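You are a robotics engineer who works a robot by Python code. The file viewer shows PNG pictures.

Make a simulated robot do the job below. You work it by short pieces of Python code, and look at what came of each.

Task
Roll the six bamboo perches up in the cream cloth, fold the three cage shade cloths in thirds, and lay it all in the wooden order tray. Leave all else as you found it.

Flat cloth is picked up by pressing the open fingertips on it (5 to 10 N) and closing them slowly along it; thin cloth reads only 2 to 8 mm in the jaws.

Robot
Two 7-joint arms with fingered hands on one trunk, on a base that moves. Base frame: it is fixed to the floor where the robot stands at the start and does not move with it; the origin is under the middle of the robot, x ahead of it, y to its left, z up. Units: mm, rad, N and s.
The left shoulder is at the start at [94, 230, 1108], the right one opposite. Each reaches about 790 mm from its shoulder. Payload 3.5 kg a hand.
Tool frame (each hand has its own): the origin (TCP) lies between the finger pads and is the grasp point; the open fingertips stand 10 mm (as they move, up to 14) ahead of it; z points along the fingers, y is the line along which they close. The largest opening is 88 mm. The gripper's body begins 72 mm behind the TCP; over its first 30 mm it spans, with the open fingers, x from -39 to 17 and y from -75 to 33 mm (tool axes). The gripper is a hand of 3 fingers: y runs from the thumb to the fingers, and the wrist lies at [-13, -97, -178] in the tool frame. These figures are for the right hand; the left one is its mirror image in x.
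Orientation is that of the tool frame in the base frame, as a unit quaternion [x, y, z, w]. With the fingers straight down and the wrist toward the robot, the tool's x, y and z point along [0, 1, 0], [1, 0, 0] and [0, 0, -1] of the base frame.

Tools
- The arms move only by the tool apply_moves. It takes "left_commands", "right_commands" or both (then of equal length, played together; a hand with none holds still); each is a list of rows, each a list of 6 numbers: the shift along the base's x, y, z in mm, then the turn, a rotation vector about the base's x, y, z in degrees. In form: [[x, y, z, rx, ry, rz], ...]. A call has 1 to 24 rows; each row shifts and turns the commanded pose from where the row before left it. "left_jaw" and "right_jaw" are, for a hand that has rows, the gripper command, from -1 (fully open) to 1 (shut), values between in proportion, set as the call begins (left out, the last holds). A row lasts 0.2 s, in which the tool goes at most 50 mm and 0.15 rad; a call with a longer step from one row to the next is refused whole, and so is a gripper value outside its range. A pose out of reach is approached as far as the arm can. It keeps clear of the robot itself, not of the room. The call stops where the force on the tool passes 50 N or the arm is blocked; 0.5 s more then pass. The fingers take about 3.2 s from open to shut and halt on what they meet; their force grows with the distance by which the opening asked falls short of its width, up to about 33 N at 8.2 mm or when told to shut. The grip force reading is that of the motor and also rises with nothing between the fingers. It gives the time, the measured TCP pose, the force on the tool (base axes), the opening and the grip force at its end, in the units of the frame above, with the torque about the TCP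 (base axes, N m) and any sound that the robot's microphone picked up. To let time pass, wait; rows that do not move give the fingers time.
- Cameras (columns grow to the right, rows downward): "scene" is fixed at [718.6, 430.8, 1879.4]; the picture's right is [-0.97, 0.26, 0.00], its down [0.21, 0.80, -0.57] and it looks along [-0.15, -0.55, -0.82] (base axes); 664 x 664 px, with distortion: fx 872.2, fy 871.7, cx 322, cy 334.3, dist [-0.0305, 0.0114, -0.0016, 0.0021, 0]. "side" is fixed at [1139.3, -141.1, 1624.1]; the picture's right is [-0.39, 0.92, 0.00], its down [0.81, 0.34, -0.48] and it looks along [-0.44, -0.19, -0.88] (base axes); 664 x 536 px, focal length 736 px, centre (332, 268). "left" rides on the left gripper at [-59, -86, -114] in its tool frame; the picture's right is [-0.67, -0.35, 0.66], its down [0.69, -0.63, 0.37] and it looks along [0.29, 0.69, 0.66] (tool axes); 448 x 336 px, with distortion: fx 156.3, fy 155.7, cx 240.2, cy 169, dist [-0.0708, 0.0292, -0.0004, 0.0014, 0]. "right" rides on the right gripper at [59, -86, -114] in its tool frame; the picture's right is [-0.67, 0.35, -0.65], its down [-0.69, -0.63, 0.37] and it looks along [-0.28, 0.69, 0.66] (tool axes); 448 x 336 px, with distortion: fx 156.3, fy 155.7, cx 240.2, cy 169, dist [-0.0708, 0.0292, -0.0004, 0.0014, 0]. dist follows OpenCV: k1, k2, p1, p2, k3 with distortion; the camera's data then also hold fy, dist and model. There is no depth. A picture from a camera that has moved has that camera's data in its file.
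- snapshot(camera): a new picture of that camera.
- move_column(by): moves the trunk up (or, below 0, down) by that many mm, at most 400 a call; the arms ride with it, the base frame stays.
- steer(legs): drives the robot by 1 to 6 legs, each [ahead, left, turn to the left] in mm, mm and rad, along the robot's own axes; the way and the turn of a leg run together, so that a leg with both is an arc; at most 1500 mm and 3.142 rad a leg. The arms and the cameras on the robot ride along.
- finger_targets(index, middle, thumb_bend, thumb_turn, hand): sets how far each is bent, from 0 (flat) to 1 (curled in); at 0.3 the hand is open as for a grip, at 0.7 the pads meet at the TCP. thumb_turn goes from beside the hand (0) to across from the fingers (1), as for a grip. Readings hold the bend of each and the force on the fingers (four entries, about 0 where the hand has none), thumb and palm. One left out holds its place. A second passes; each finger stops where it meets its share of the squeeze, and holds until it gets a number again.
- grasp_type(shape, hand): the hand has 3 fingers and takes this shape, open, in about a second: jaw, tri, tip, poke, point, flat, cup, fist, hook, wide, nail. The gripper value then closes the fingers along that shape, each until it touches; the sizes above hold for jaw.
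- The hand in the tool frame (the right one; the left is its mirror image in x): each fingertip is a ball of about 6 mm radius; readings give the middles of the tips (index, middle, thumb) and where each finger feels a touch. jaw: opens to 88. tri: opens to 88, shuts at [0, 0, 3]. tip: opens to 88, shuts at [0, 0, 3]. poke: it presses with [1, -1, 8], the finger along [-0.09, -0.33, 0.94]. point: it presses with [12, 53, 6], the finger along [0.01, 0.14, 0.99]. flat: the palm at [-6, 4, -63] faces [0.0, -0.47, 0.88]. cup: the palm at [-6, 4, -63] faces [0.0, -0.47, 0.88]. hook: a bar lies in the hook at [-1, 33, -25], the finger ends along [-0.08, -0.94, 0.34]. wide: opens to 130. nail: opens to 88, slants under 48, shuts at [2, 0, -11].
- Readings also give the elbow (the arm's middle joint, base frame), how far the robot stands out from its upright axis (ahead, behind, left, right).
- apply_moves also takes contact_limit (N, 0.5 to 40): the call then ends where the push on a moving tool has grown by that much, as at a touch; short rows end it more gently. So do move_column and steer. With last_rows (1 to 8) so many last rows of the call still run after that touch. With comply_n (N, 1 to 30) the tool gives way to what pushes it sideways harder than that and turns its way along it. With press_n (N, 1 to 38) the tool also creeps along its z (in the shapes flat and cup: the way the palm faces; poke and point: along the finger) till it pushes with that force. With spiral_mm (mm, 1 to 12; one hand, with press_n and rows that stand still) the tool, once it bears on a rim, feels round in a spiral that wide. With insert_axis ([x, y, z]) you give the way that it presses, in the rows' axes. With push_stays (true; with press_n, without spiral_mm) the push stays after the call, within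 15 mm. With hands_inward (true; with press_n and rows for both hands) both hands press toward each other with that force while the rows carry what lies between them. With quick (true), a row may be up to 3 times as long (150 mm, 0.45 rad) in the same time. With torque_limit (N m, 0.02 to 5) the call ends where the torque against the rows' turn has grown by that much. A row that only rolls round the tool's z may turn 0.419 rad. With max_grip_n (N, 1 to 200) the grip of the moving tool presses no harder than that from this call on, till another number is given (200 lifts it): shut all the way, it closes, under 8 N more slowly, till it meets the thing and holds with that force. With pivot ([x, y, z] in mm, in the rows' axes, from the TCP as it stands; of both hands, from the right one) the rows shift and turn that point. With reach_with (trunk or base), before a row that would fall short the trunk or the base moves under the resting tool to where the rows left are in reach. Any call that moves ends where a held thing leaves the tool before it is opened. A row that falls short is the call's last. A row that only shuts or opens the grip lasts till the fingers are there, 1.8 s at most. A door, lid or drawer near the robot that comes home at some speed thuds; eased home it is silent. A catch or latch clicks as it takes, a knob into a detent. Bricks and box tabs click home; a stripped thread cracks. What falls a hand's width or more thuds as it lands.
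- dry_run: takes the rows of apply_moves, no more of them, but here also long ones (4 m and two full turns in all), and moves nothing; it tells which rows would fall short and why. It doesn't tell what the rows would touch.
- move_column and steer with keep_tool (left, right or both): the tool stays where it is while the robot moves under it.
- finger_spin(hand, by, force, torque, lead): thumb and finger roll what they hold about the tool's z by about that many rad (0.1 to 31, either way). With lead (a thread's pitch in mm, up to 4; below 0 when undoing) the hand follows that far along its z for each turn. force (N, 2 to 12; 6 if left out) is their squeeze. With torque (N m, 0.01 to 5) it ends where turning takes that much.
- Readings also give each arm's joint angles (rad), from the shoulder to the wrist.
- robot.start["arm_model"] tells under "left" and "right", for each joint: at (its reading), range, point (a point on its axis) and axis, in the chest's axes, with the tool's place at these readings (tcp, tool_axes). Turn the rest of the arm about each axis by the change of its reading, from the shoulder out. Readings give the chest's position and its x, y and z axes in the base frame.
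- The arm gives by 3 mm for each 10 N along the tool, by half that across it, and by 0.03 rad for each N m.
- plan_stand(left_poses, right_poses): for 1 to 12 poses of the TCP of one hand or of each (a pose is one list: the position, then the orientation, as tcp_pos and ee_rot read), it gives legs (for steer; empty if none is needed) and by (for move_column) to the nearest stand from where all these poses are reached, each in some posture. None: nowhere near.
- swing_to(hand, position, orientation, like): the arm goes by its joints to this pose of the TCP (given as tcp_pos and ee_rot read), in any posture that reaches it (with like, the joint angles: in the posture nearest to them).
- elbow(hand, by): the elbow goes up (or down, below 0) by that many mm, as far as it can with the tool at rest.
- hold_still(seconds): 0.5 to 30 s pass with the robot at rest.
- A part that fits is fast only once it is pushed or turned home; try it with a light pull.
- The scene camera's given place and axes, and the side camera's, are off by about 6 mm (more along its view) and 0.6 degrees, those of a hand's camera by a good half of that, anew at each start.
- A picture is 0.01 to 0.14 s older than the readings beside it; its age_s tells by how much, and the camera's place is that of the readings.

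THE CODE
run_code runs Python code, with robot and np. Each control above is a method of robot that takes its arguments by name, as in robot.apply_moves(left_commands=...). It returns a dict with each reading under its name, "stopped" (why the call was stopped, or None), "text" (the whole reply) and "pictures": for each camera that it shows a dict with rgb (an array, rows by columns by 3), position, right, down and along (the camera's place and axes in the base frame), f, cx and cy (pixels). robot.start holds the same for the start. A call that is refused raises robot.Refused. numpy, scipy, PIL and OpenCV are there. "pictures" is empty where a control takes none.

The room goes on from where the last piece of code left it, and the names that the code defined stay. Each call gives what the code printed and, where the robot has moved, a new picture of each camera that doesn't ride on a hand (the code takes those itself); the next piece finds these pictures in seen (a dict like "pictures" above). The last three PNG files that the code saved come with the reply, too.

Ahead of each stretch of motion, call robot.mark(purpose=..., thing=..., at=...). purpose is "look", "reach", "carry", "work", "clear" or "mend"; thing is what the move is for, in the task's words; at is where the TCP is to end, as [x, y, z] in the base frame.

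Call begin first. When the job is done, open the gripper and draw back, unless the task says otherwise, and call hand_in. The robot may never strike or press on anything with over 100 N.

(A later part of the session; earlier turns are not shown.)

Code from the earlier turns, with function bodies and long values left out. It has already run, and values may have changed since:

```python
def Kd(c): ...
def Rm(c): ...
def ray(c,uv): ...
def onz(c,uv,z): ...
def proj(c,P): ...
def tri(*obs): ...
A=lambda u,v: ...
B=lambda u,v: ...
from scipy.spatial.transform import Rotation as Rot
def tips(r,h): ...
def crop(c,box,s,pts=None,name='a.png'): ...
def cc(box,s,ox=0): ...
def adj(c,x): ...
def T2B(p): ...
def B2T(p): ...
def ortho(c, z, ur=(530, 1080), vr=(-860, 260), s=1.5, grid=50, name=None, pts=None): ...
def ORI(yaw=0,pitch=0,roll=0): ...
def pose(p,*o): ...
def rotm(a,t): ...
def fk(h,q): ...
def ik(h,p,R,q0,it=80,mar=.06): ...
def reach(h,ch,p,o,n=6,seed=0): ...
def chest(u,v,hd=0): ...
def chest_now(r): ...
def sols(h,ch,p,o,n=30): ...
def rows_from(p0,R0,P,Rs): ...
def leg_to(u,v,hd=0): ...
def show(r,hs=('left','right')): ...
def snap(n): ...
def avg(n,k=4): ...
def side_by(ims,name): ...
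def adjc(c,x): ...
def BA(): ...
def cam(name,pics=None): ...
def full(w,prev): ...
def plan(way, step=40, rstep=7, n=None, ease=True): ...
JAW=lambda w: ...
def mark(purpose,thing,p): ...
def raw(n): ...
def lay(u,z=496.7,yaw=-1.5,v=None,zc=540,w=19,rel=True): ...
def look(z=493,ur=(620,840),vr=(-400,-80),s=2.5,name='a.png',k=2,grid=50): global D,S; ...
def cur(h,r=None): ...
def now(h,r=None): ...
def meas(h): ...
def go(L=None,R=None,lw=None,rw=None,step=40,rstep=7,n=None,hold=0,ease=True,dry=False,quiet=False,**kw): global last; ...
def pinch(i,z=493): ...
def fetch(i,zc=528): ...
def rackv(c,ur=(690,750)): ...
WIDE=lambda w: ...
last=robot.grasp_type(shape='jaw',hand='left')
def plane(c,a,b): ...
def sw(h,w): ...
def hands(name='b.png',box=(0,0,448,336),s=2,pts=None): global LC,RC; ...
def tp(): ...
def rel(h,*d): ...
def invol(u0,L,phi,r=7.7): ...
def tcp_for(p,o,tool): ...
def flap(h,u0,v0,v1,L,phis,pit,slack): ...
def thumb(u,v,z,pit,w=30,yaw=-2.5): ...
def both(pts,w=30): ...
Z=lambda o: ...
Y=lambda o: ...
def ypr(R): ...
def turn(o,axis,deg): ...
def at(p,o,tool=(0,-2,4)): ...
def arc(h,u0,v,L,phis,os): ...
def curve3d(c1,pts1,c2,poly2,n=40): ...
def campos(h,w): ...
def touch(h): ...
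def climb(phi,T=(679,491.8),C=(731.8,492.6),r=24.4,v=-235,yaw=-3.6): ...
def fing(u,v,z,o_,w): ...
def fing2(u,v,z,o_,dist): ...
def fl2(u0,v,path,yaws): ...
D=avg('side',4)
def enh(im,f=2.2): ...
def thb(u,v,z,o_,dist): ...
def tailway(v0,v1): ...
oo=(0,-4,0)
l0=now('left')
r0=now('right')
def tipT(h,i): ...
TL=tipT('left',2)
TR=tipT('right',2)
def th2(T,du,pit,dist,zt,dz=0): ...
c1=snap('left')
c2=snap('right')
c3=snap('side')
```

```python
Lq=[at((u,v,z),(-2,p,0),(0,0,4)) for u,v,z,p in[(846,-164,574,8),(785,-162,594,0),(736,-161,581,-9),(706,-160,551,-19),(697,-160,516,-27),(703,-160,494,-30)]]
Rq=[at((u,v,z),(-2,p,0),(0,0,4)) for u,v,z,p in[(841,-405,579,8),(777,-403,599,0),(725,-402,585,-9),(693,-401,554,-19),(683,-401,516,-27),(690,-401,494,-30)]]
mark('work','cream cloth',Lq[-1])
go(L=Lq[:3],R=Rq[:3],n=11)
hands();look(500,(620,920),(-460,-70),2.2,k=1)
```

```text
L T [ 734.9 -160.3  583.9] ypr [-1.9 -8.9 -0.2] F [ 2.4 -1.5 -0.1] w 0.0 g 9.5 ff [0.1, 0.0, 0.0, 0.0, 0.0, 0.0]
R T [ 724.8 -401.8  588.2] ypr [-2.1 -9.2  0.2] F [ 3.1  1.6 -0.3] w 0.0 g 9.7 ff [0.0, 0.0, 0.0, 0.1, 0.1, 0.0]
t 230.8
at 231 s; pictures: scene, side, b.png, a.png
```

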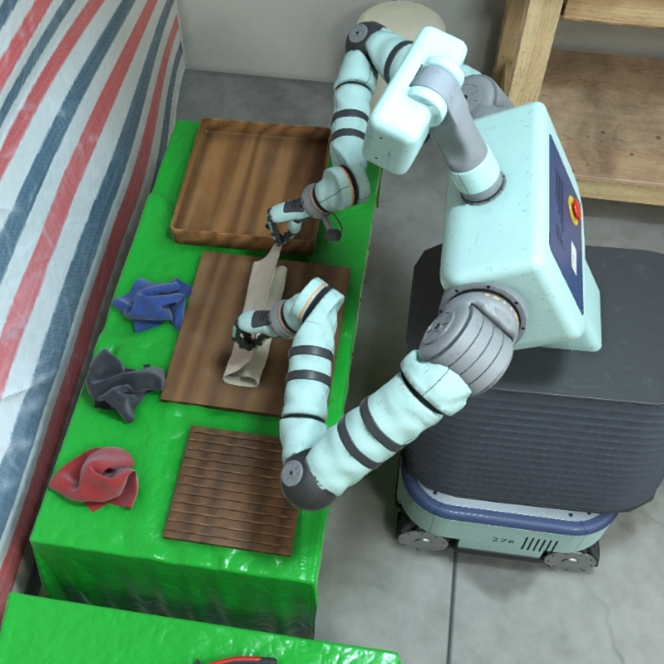

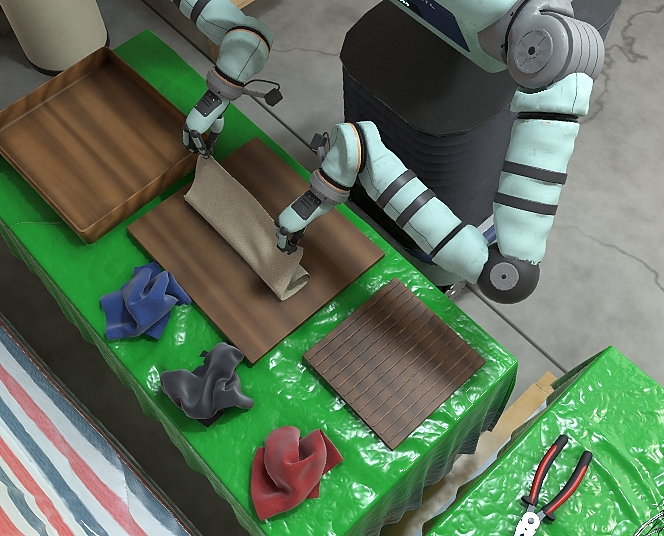

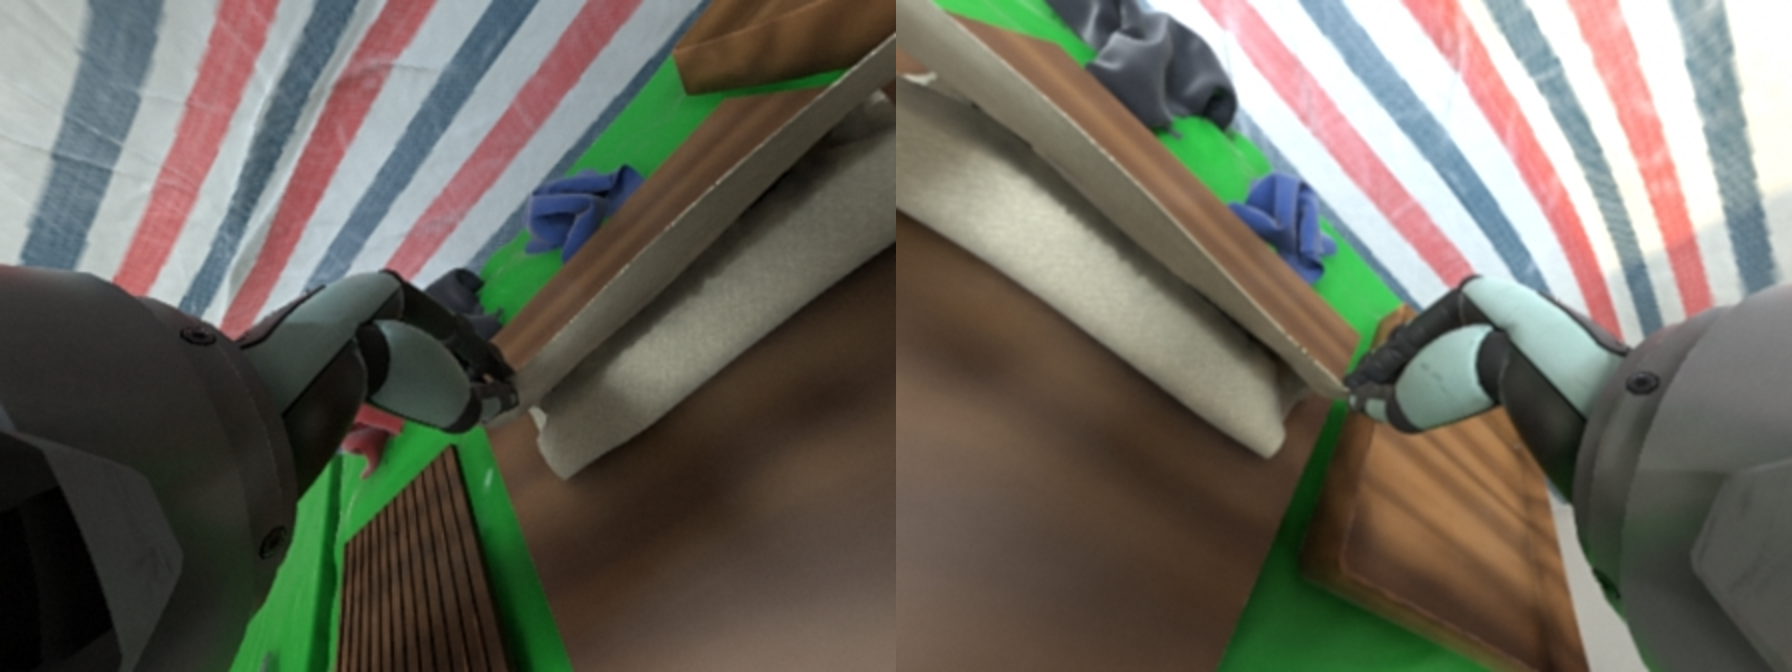

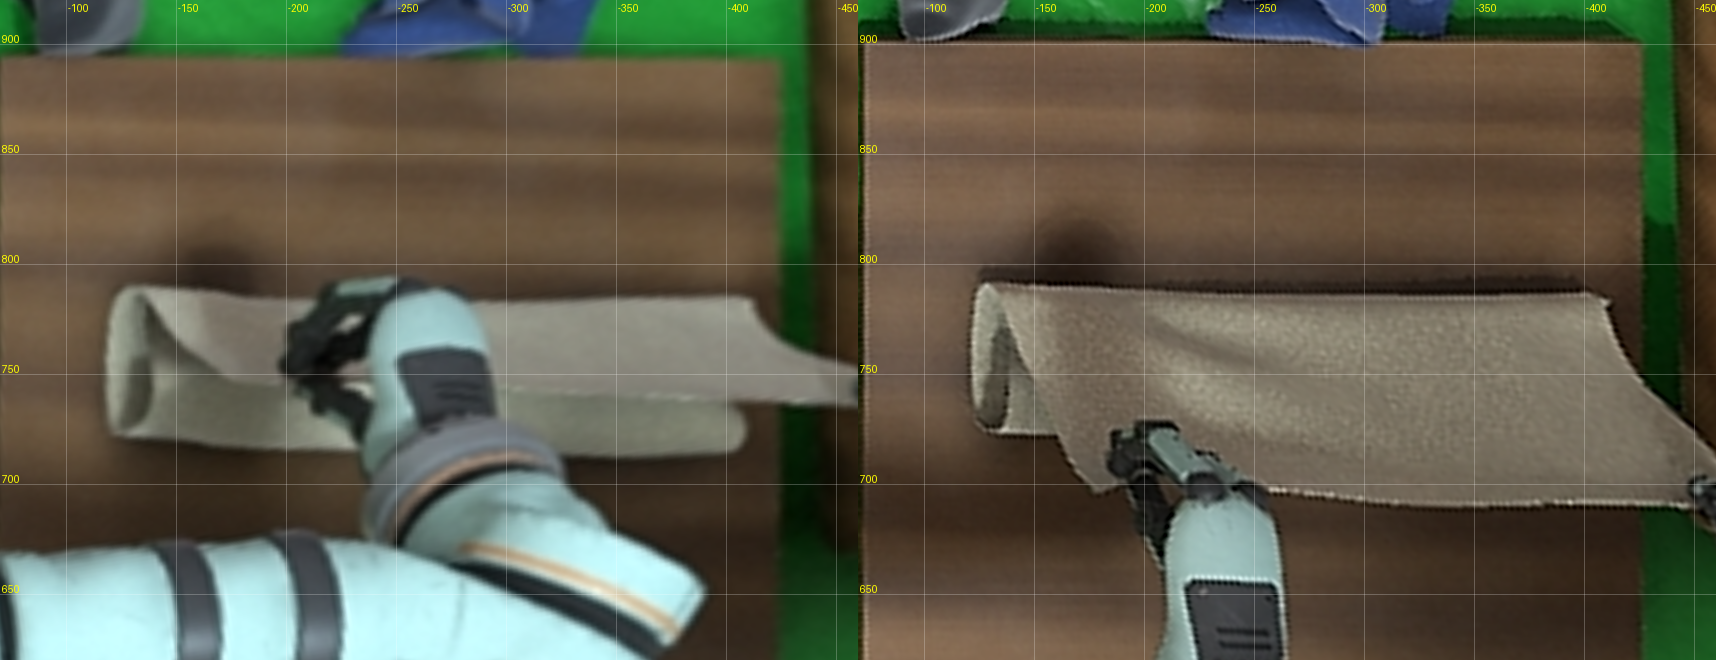

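```python
Lq[3:]=[at((u,v,z),(-2,p,0),(0,0,4)) for u,v,z,p in[(704,-160,550,-19),(693,-160,517,-27),(698,-160,495,-30)]]
go(L=Lq[3:],R=Rq[3:],n=9)
hands();look(495,(620,920),(-460,-70),2.2,k=2)
crop(D,(175,150,345,320),6,None,'c.png')
```

```text
L T [ 695.8 -159.3  497.8] ypr [ -2.2 -30.   -0.4] F [ 1.  -1.4 -0.9] w 0.0 g 10.4 ff [0.0, 0.1, 0.0, 0.0, 0.0, 0.0]
R T [ 689.2 -401.   496.5] ypr [ -2.3 -30.2   0.2] F [0.8 2.1 1.4] w 0.0 g 10.2 ff [0.0, 0.0, 0.0, 0.0, 0.0, 0.0]
t 233.3
at 233 s; pictures: scene, side, b.png, a.png, c.png
```

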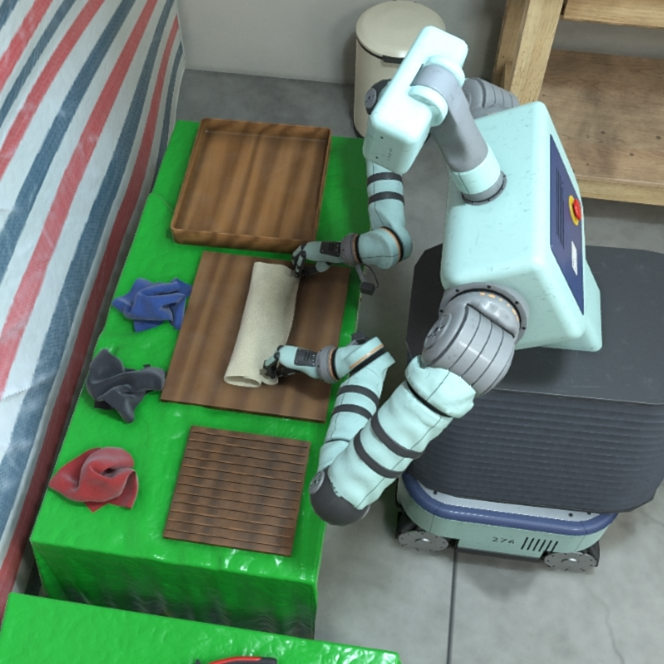

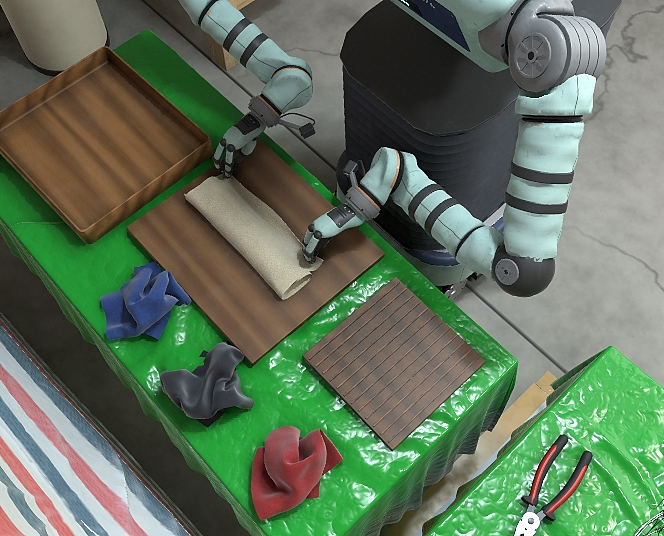

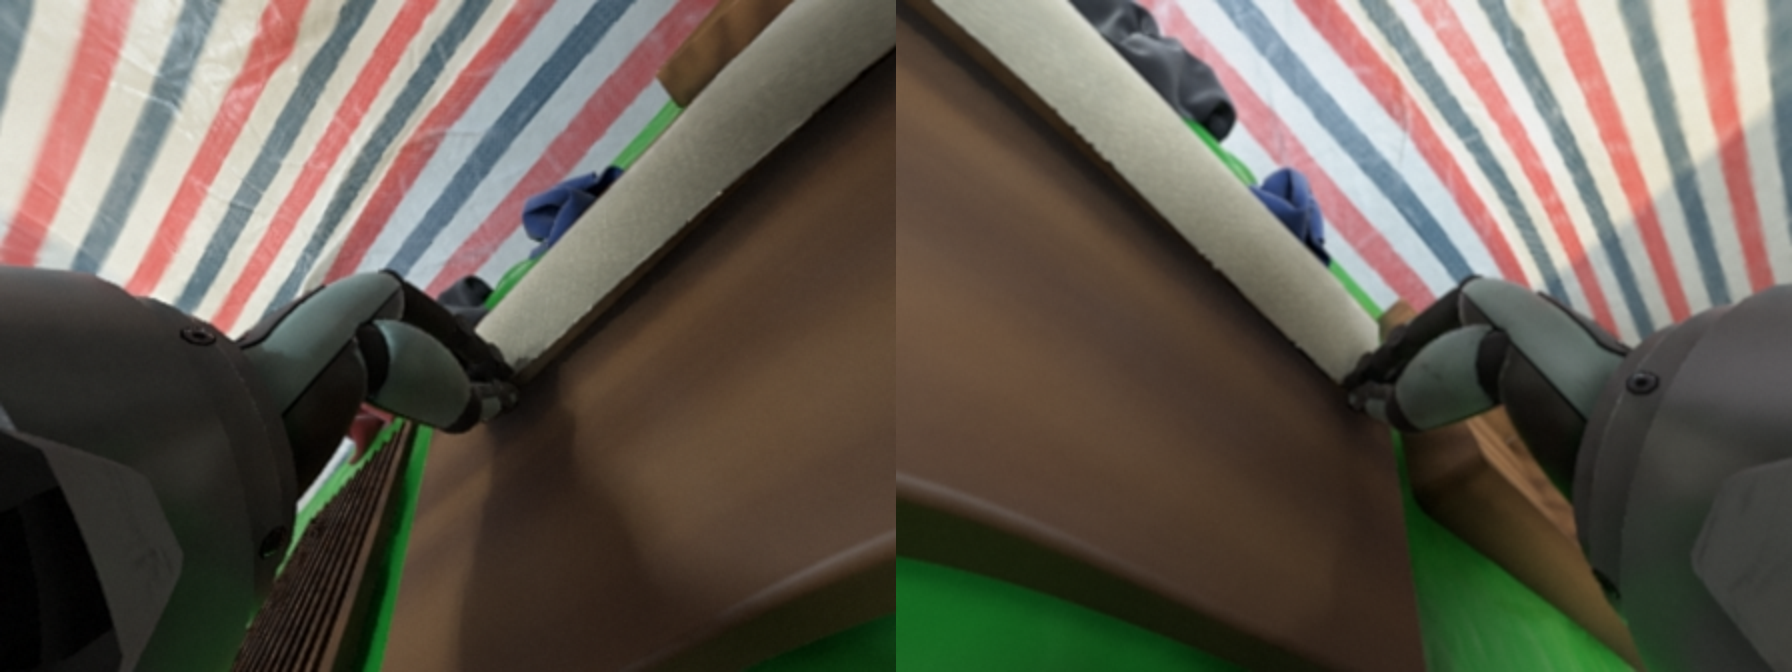

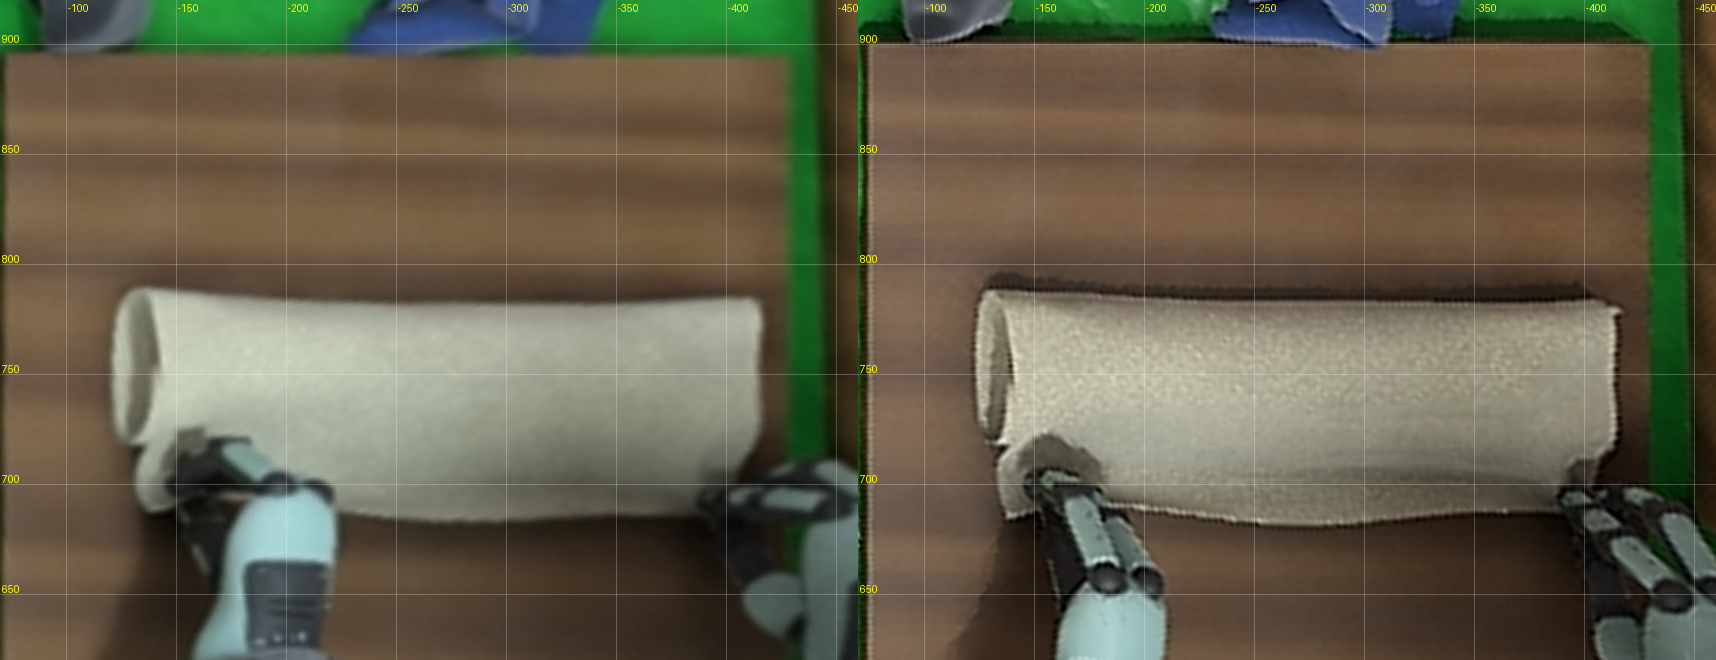

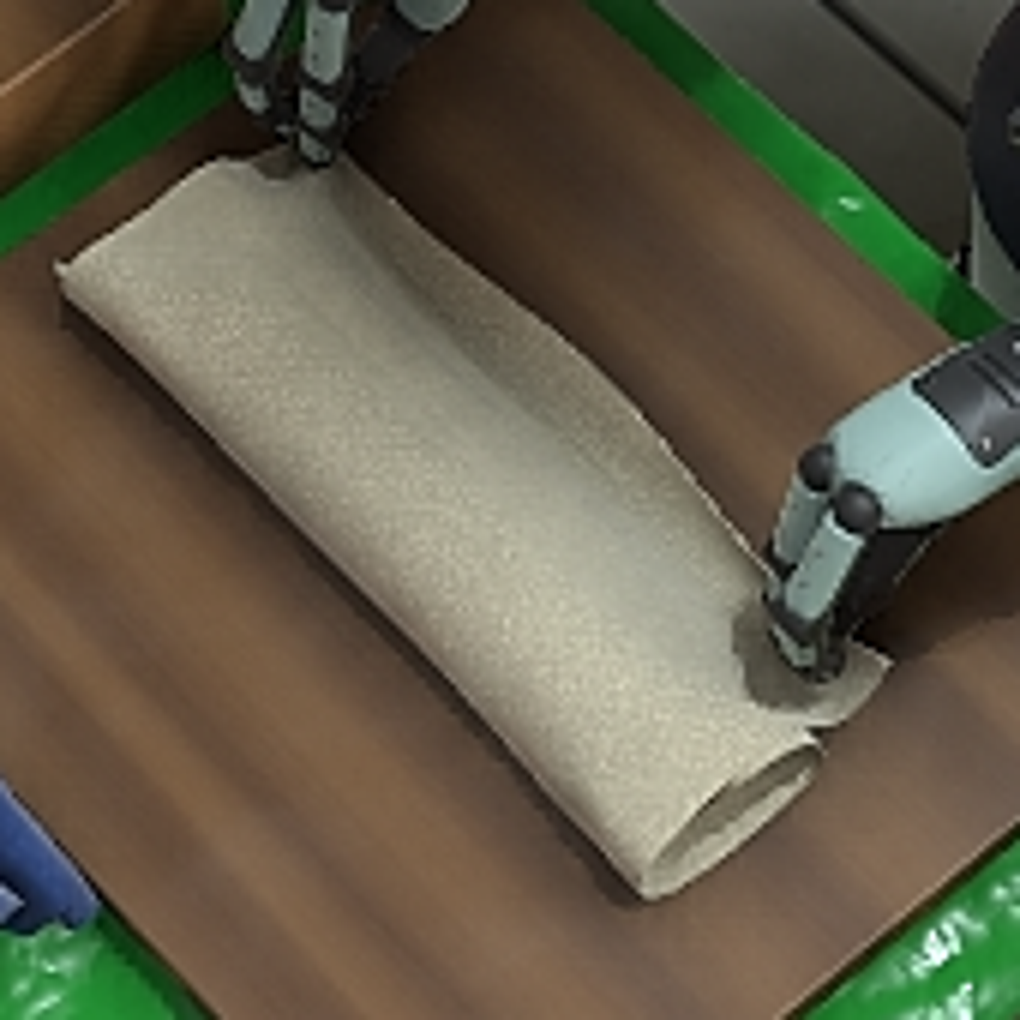

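```python
mark('clear','cream cloth',(690,-160,515))
go(L=[rel('left',-1,0,1.5)],R=[rel('right',-1,0,2)],lw=12,rw=12,n=2,quiet=True)
mark('reach','roll of perches',(748,-186,495))
go(L=[(690,-161,512,-2,-28,0),(705,-170,540,-2,-16,0),(740,-184,545,-2,-3,0),(747.5,-187,528,-2,0,0)],R=[(683,-400,511,-2,-28,0),(700,-385,540,-2,-16,0),(737,-360,545,-2,-3,0),(744,-356,527,-2,0,0)],lw=88,rw=88,n=14)
hands();look(495,(620,920),(-460,-70),2.2,k=2)
```

```text
L T [ 747.  -186.3  526.3] ypr [-2.1 -0.2 -0.1] F [0.9 1.5 0.6] w 87.9 g 0.0 ff [0.0, 0.1, 0.0, 0.0, 0.0, 0.0]
R T [ 744.3 -356.3  525.6] ypr [-2.  -0.1 -0.1] F [ 0.5 -1.   1.4] w 81.8 g 0.0 ff [0.0, 0.0, 0.0, 0.0, 0.1, 0.1]
t 237.7
at 242 s; pictures: scene, side, b.png, a.png
```

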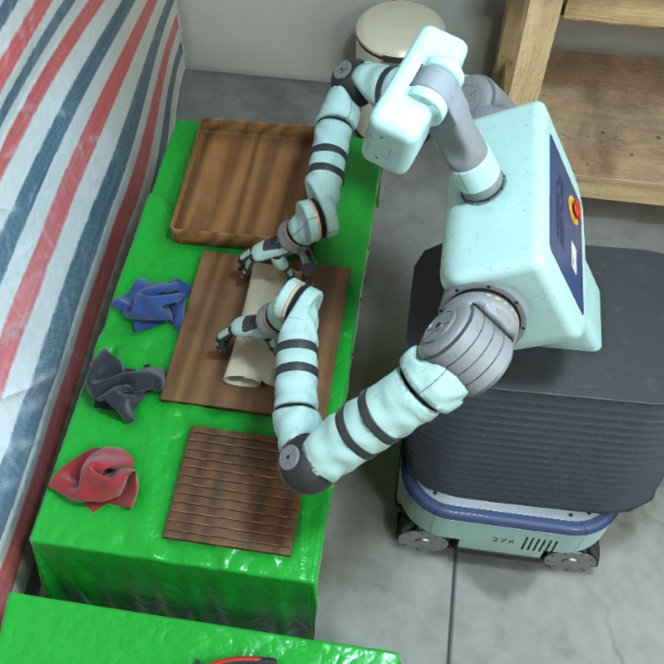

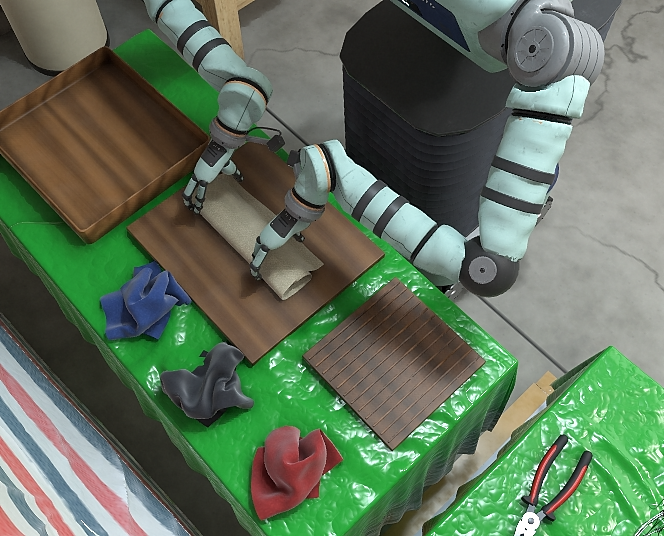

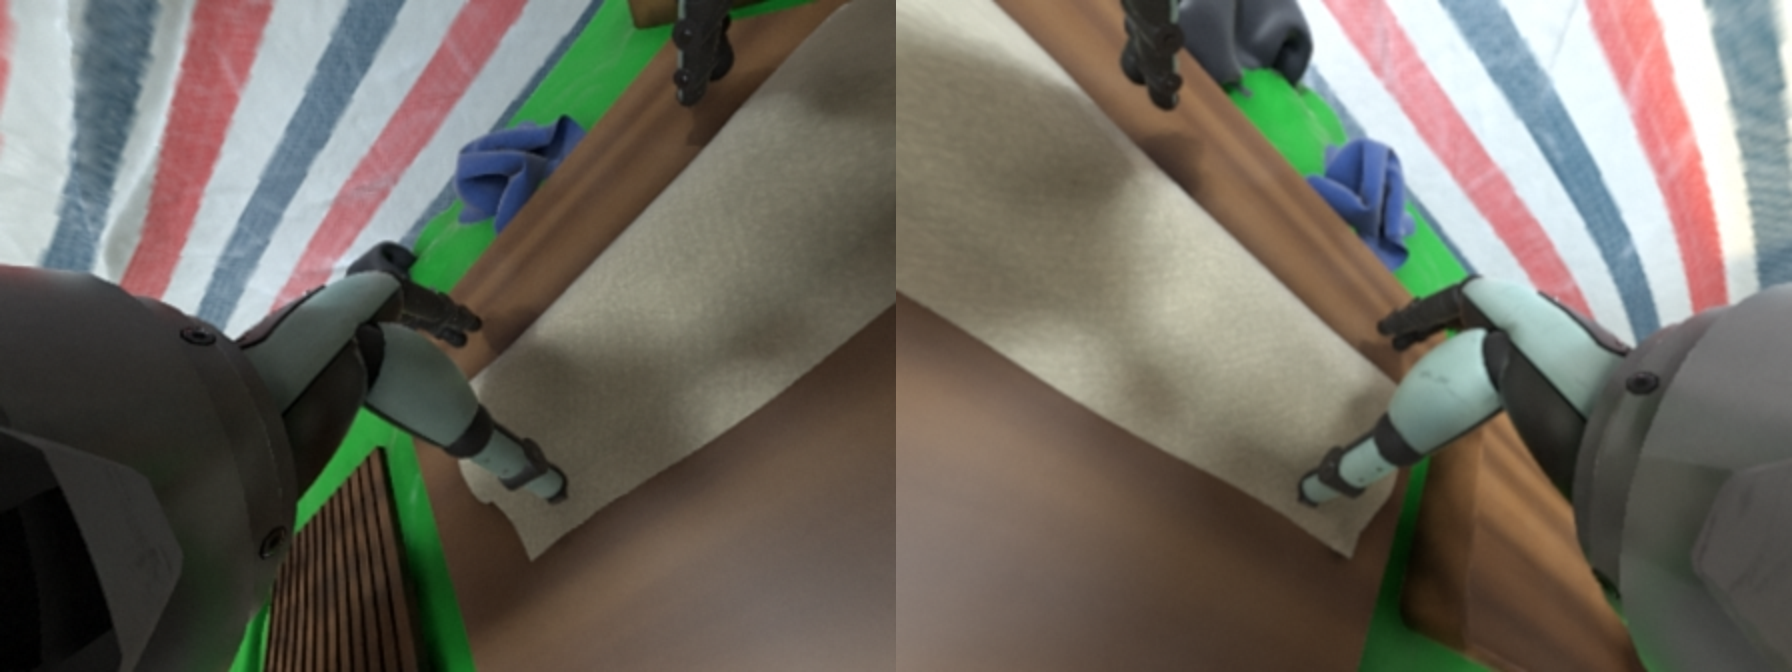

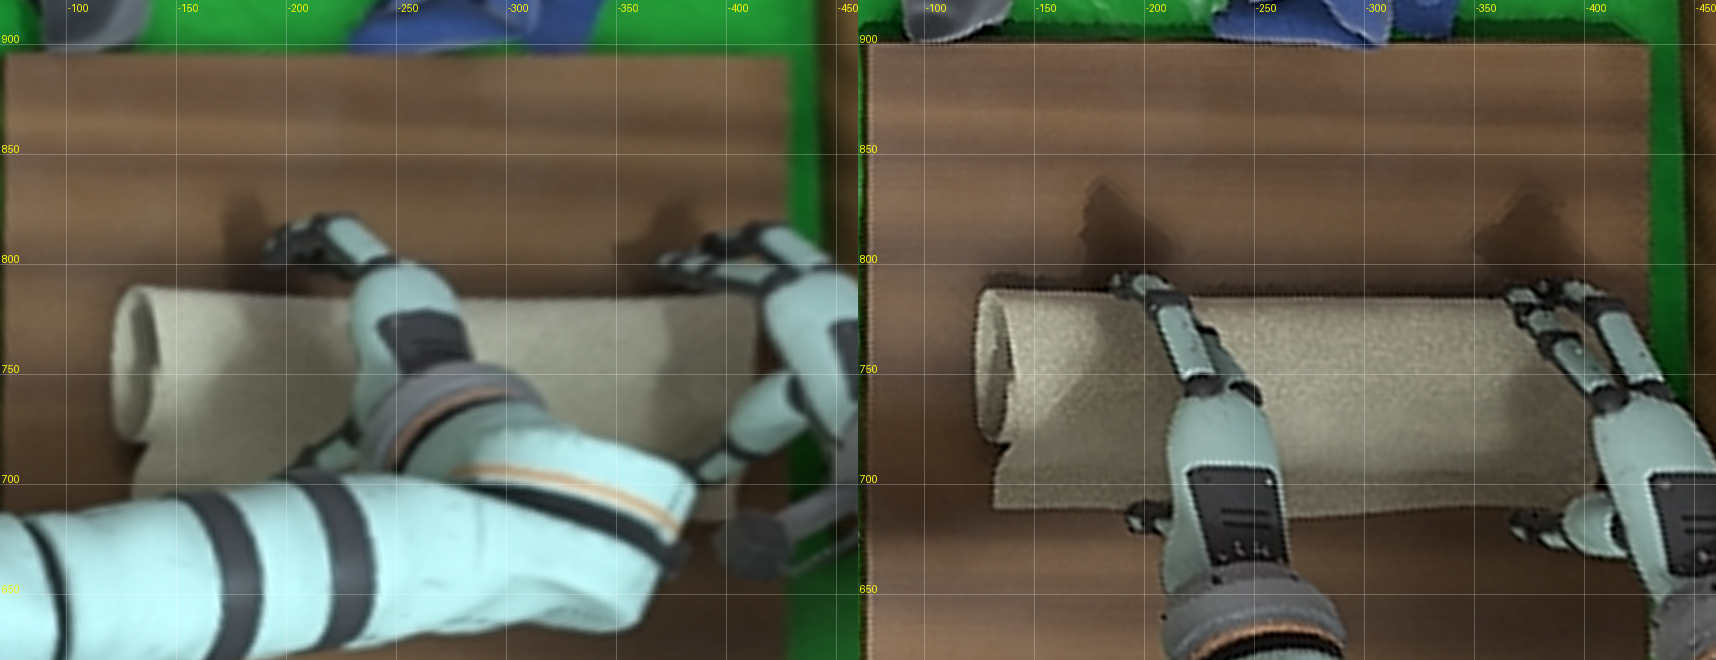

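```python
go(L=[(754,-187,519,-3,0,0),(754,-187,497.3,-3,0,0)],R=[(747,-356,518,-3,0,0),(747,-356,496.6,-3,0,0)],lw=73,rw=75,n=7,max_grip_n=9)
go(L=[rel('left',-.5,0,0)],R=[rel('right',-1,0,0)],lw=20,rw=20,n=2,hold=5,max_grip_n=9)
print(last['left_fingertips'],last.get('left_touch'),last['right_fingertips'],last.get('right_touch'))
hands();look(495,(620,920),(-460,-70),2.2,k=1)
```

```text
L T [ 753.2 -185.9  495.7] ypr [-2.9 -0.1 -0.1] F [ 1.7 -0.   0.6] w 71.7 g 0.0 ff [0.0, 0.0, 0.0, 0.0, 0.0, 0.0]
R T [ 747.4 -356.4  495.2] ypr [-2.9 -0.1  0.1] F [ 0.4 -0.   0.8] w 75.9 g 0.1 ff [0.0, 0.0, 0.0, 0.0, 0.0, 0.0]
t 245.9
L T [ 753.1 -185.8  496.7] ypr [-2.9 -0.3 -0. ] F [1.9 0.7 2.9] w 28.0 g 9.2 ff [0.3, 0.2, 0.0, 0.1, 0.1, 0.0]
R T [ 746.7 -356.4  497. ] ypr [-2.9 -0.2  0. ] F [ 0.5 -2.4  4.8] w 26.6 g 8.8 ff [0.4, 0.3, 0.0, 0.0, 0.1, 0.1]
t 248.6
[[-4.8, 20.5, 2.4], [9.2, 20.8, 2.7], [0.1, -19.3, 2.4]] [[-4.7, 14.5, 3.7], None, None] [[5.1, 18.1, 2.9], [-8.9, 18.3, 2.8], [0.2, -21.4, 2.4]] [[4.8, 13.0, 3.9], [-9.1, 13.2, 4.2], None]
at 251 s; pictures: scene, side, b.png, a.png
```

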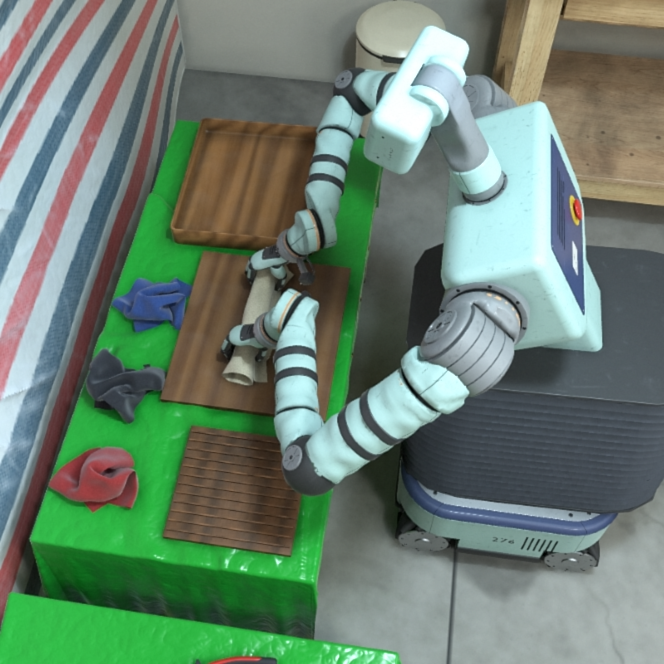

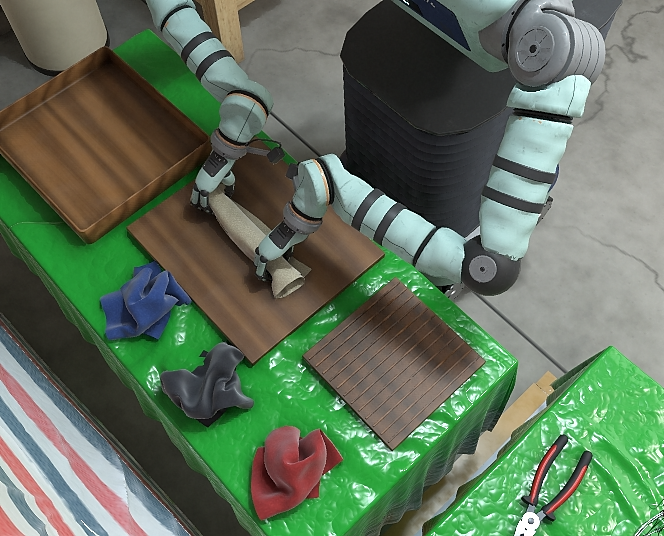

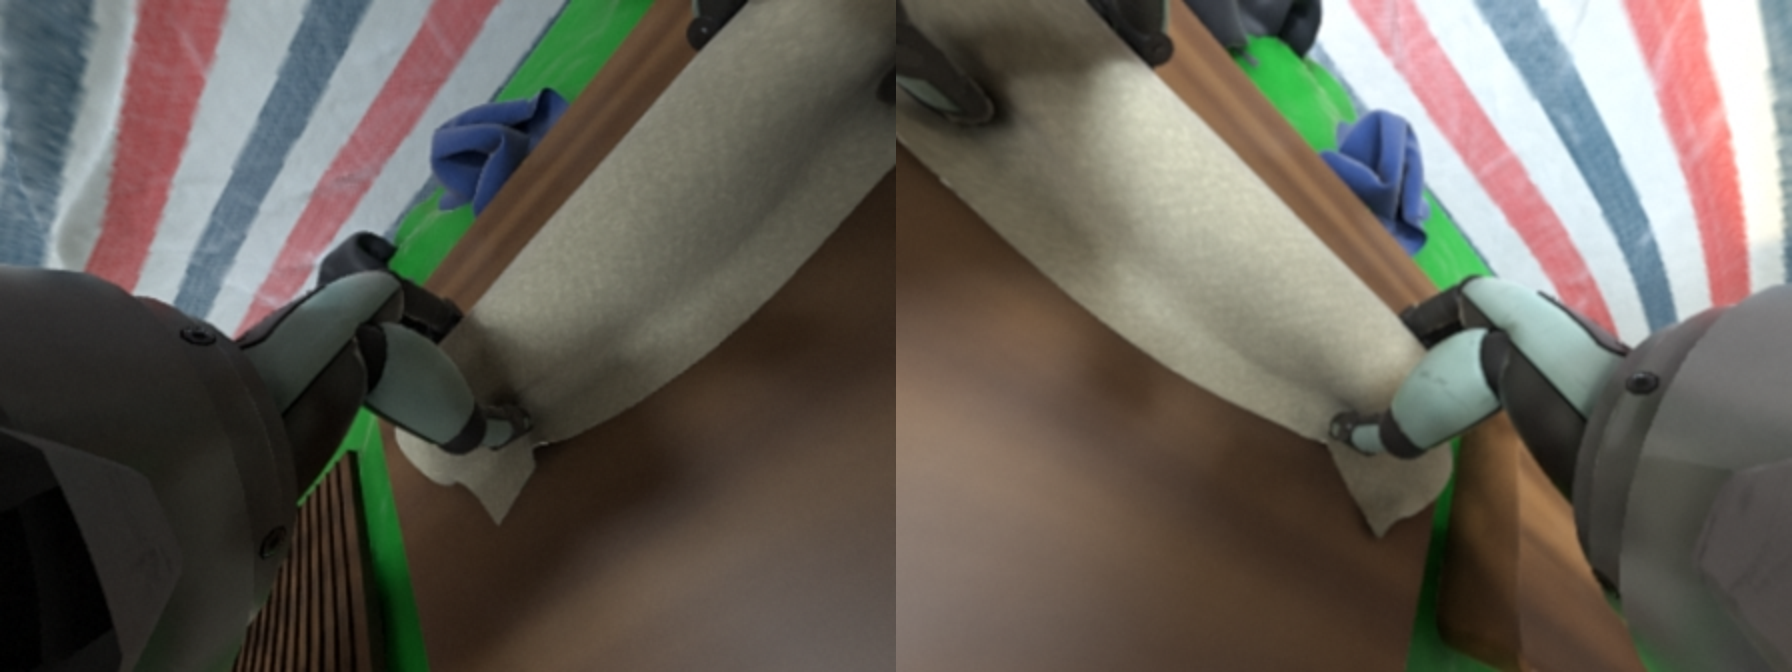

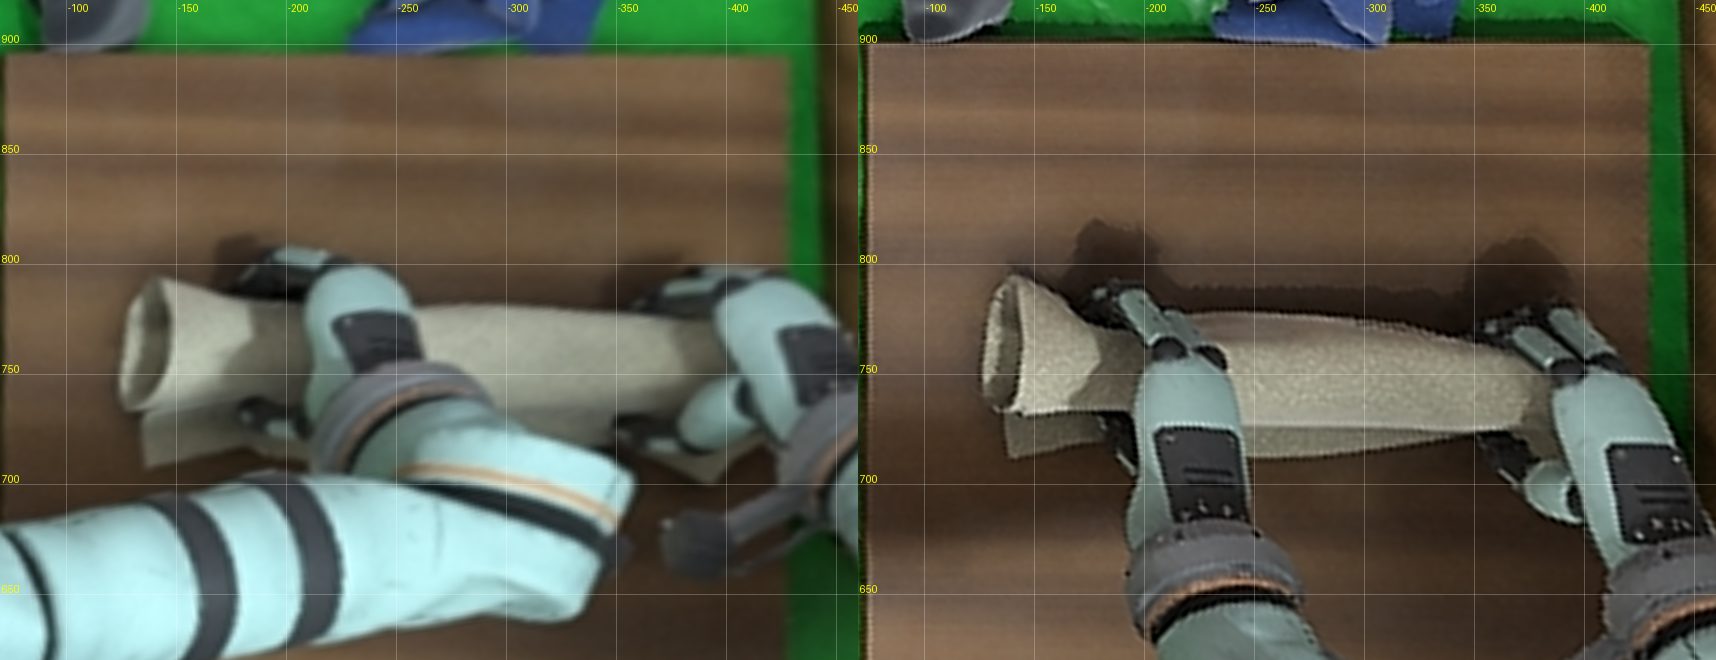

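```python
mark('carry','roll of perches',(905,-545,505))
go(L=[rel('left',0,0,30)],R=[rel('right',0,0,30)],lw=10,rw=10,n=7,max_grip_n=9)
hands();look(520,(620,920),(-460,-70),2.2,k=1)
crop(D,(175,150,345,320),6,None,'c.png')
```

```text
L T [ 753.5 -185.1  526.1] ypr [-2.9 -0.1 -0.1] F [ 1.4  1.  -1.9] w 20.2 g 9.9 ff [0.2, 0.1, 0.1, 0.0, 0.3, 0.0]
R T [ 746.9 -356.   525.7] ypr [-2.9 -0.1  0.1] F [ 1.9  1.2 -0.9] w 16.8 g 9.1 ff [0.5, 0.2, 0.1, 0.0, 0.0, 0.1]
t 252.9
at 253 s; pictures: scene, side, b.png, a.png, c.png
```

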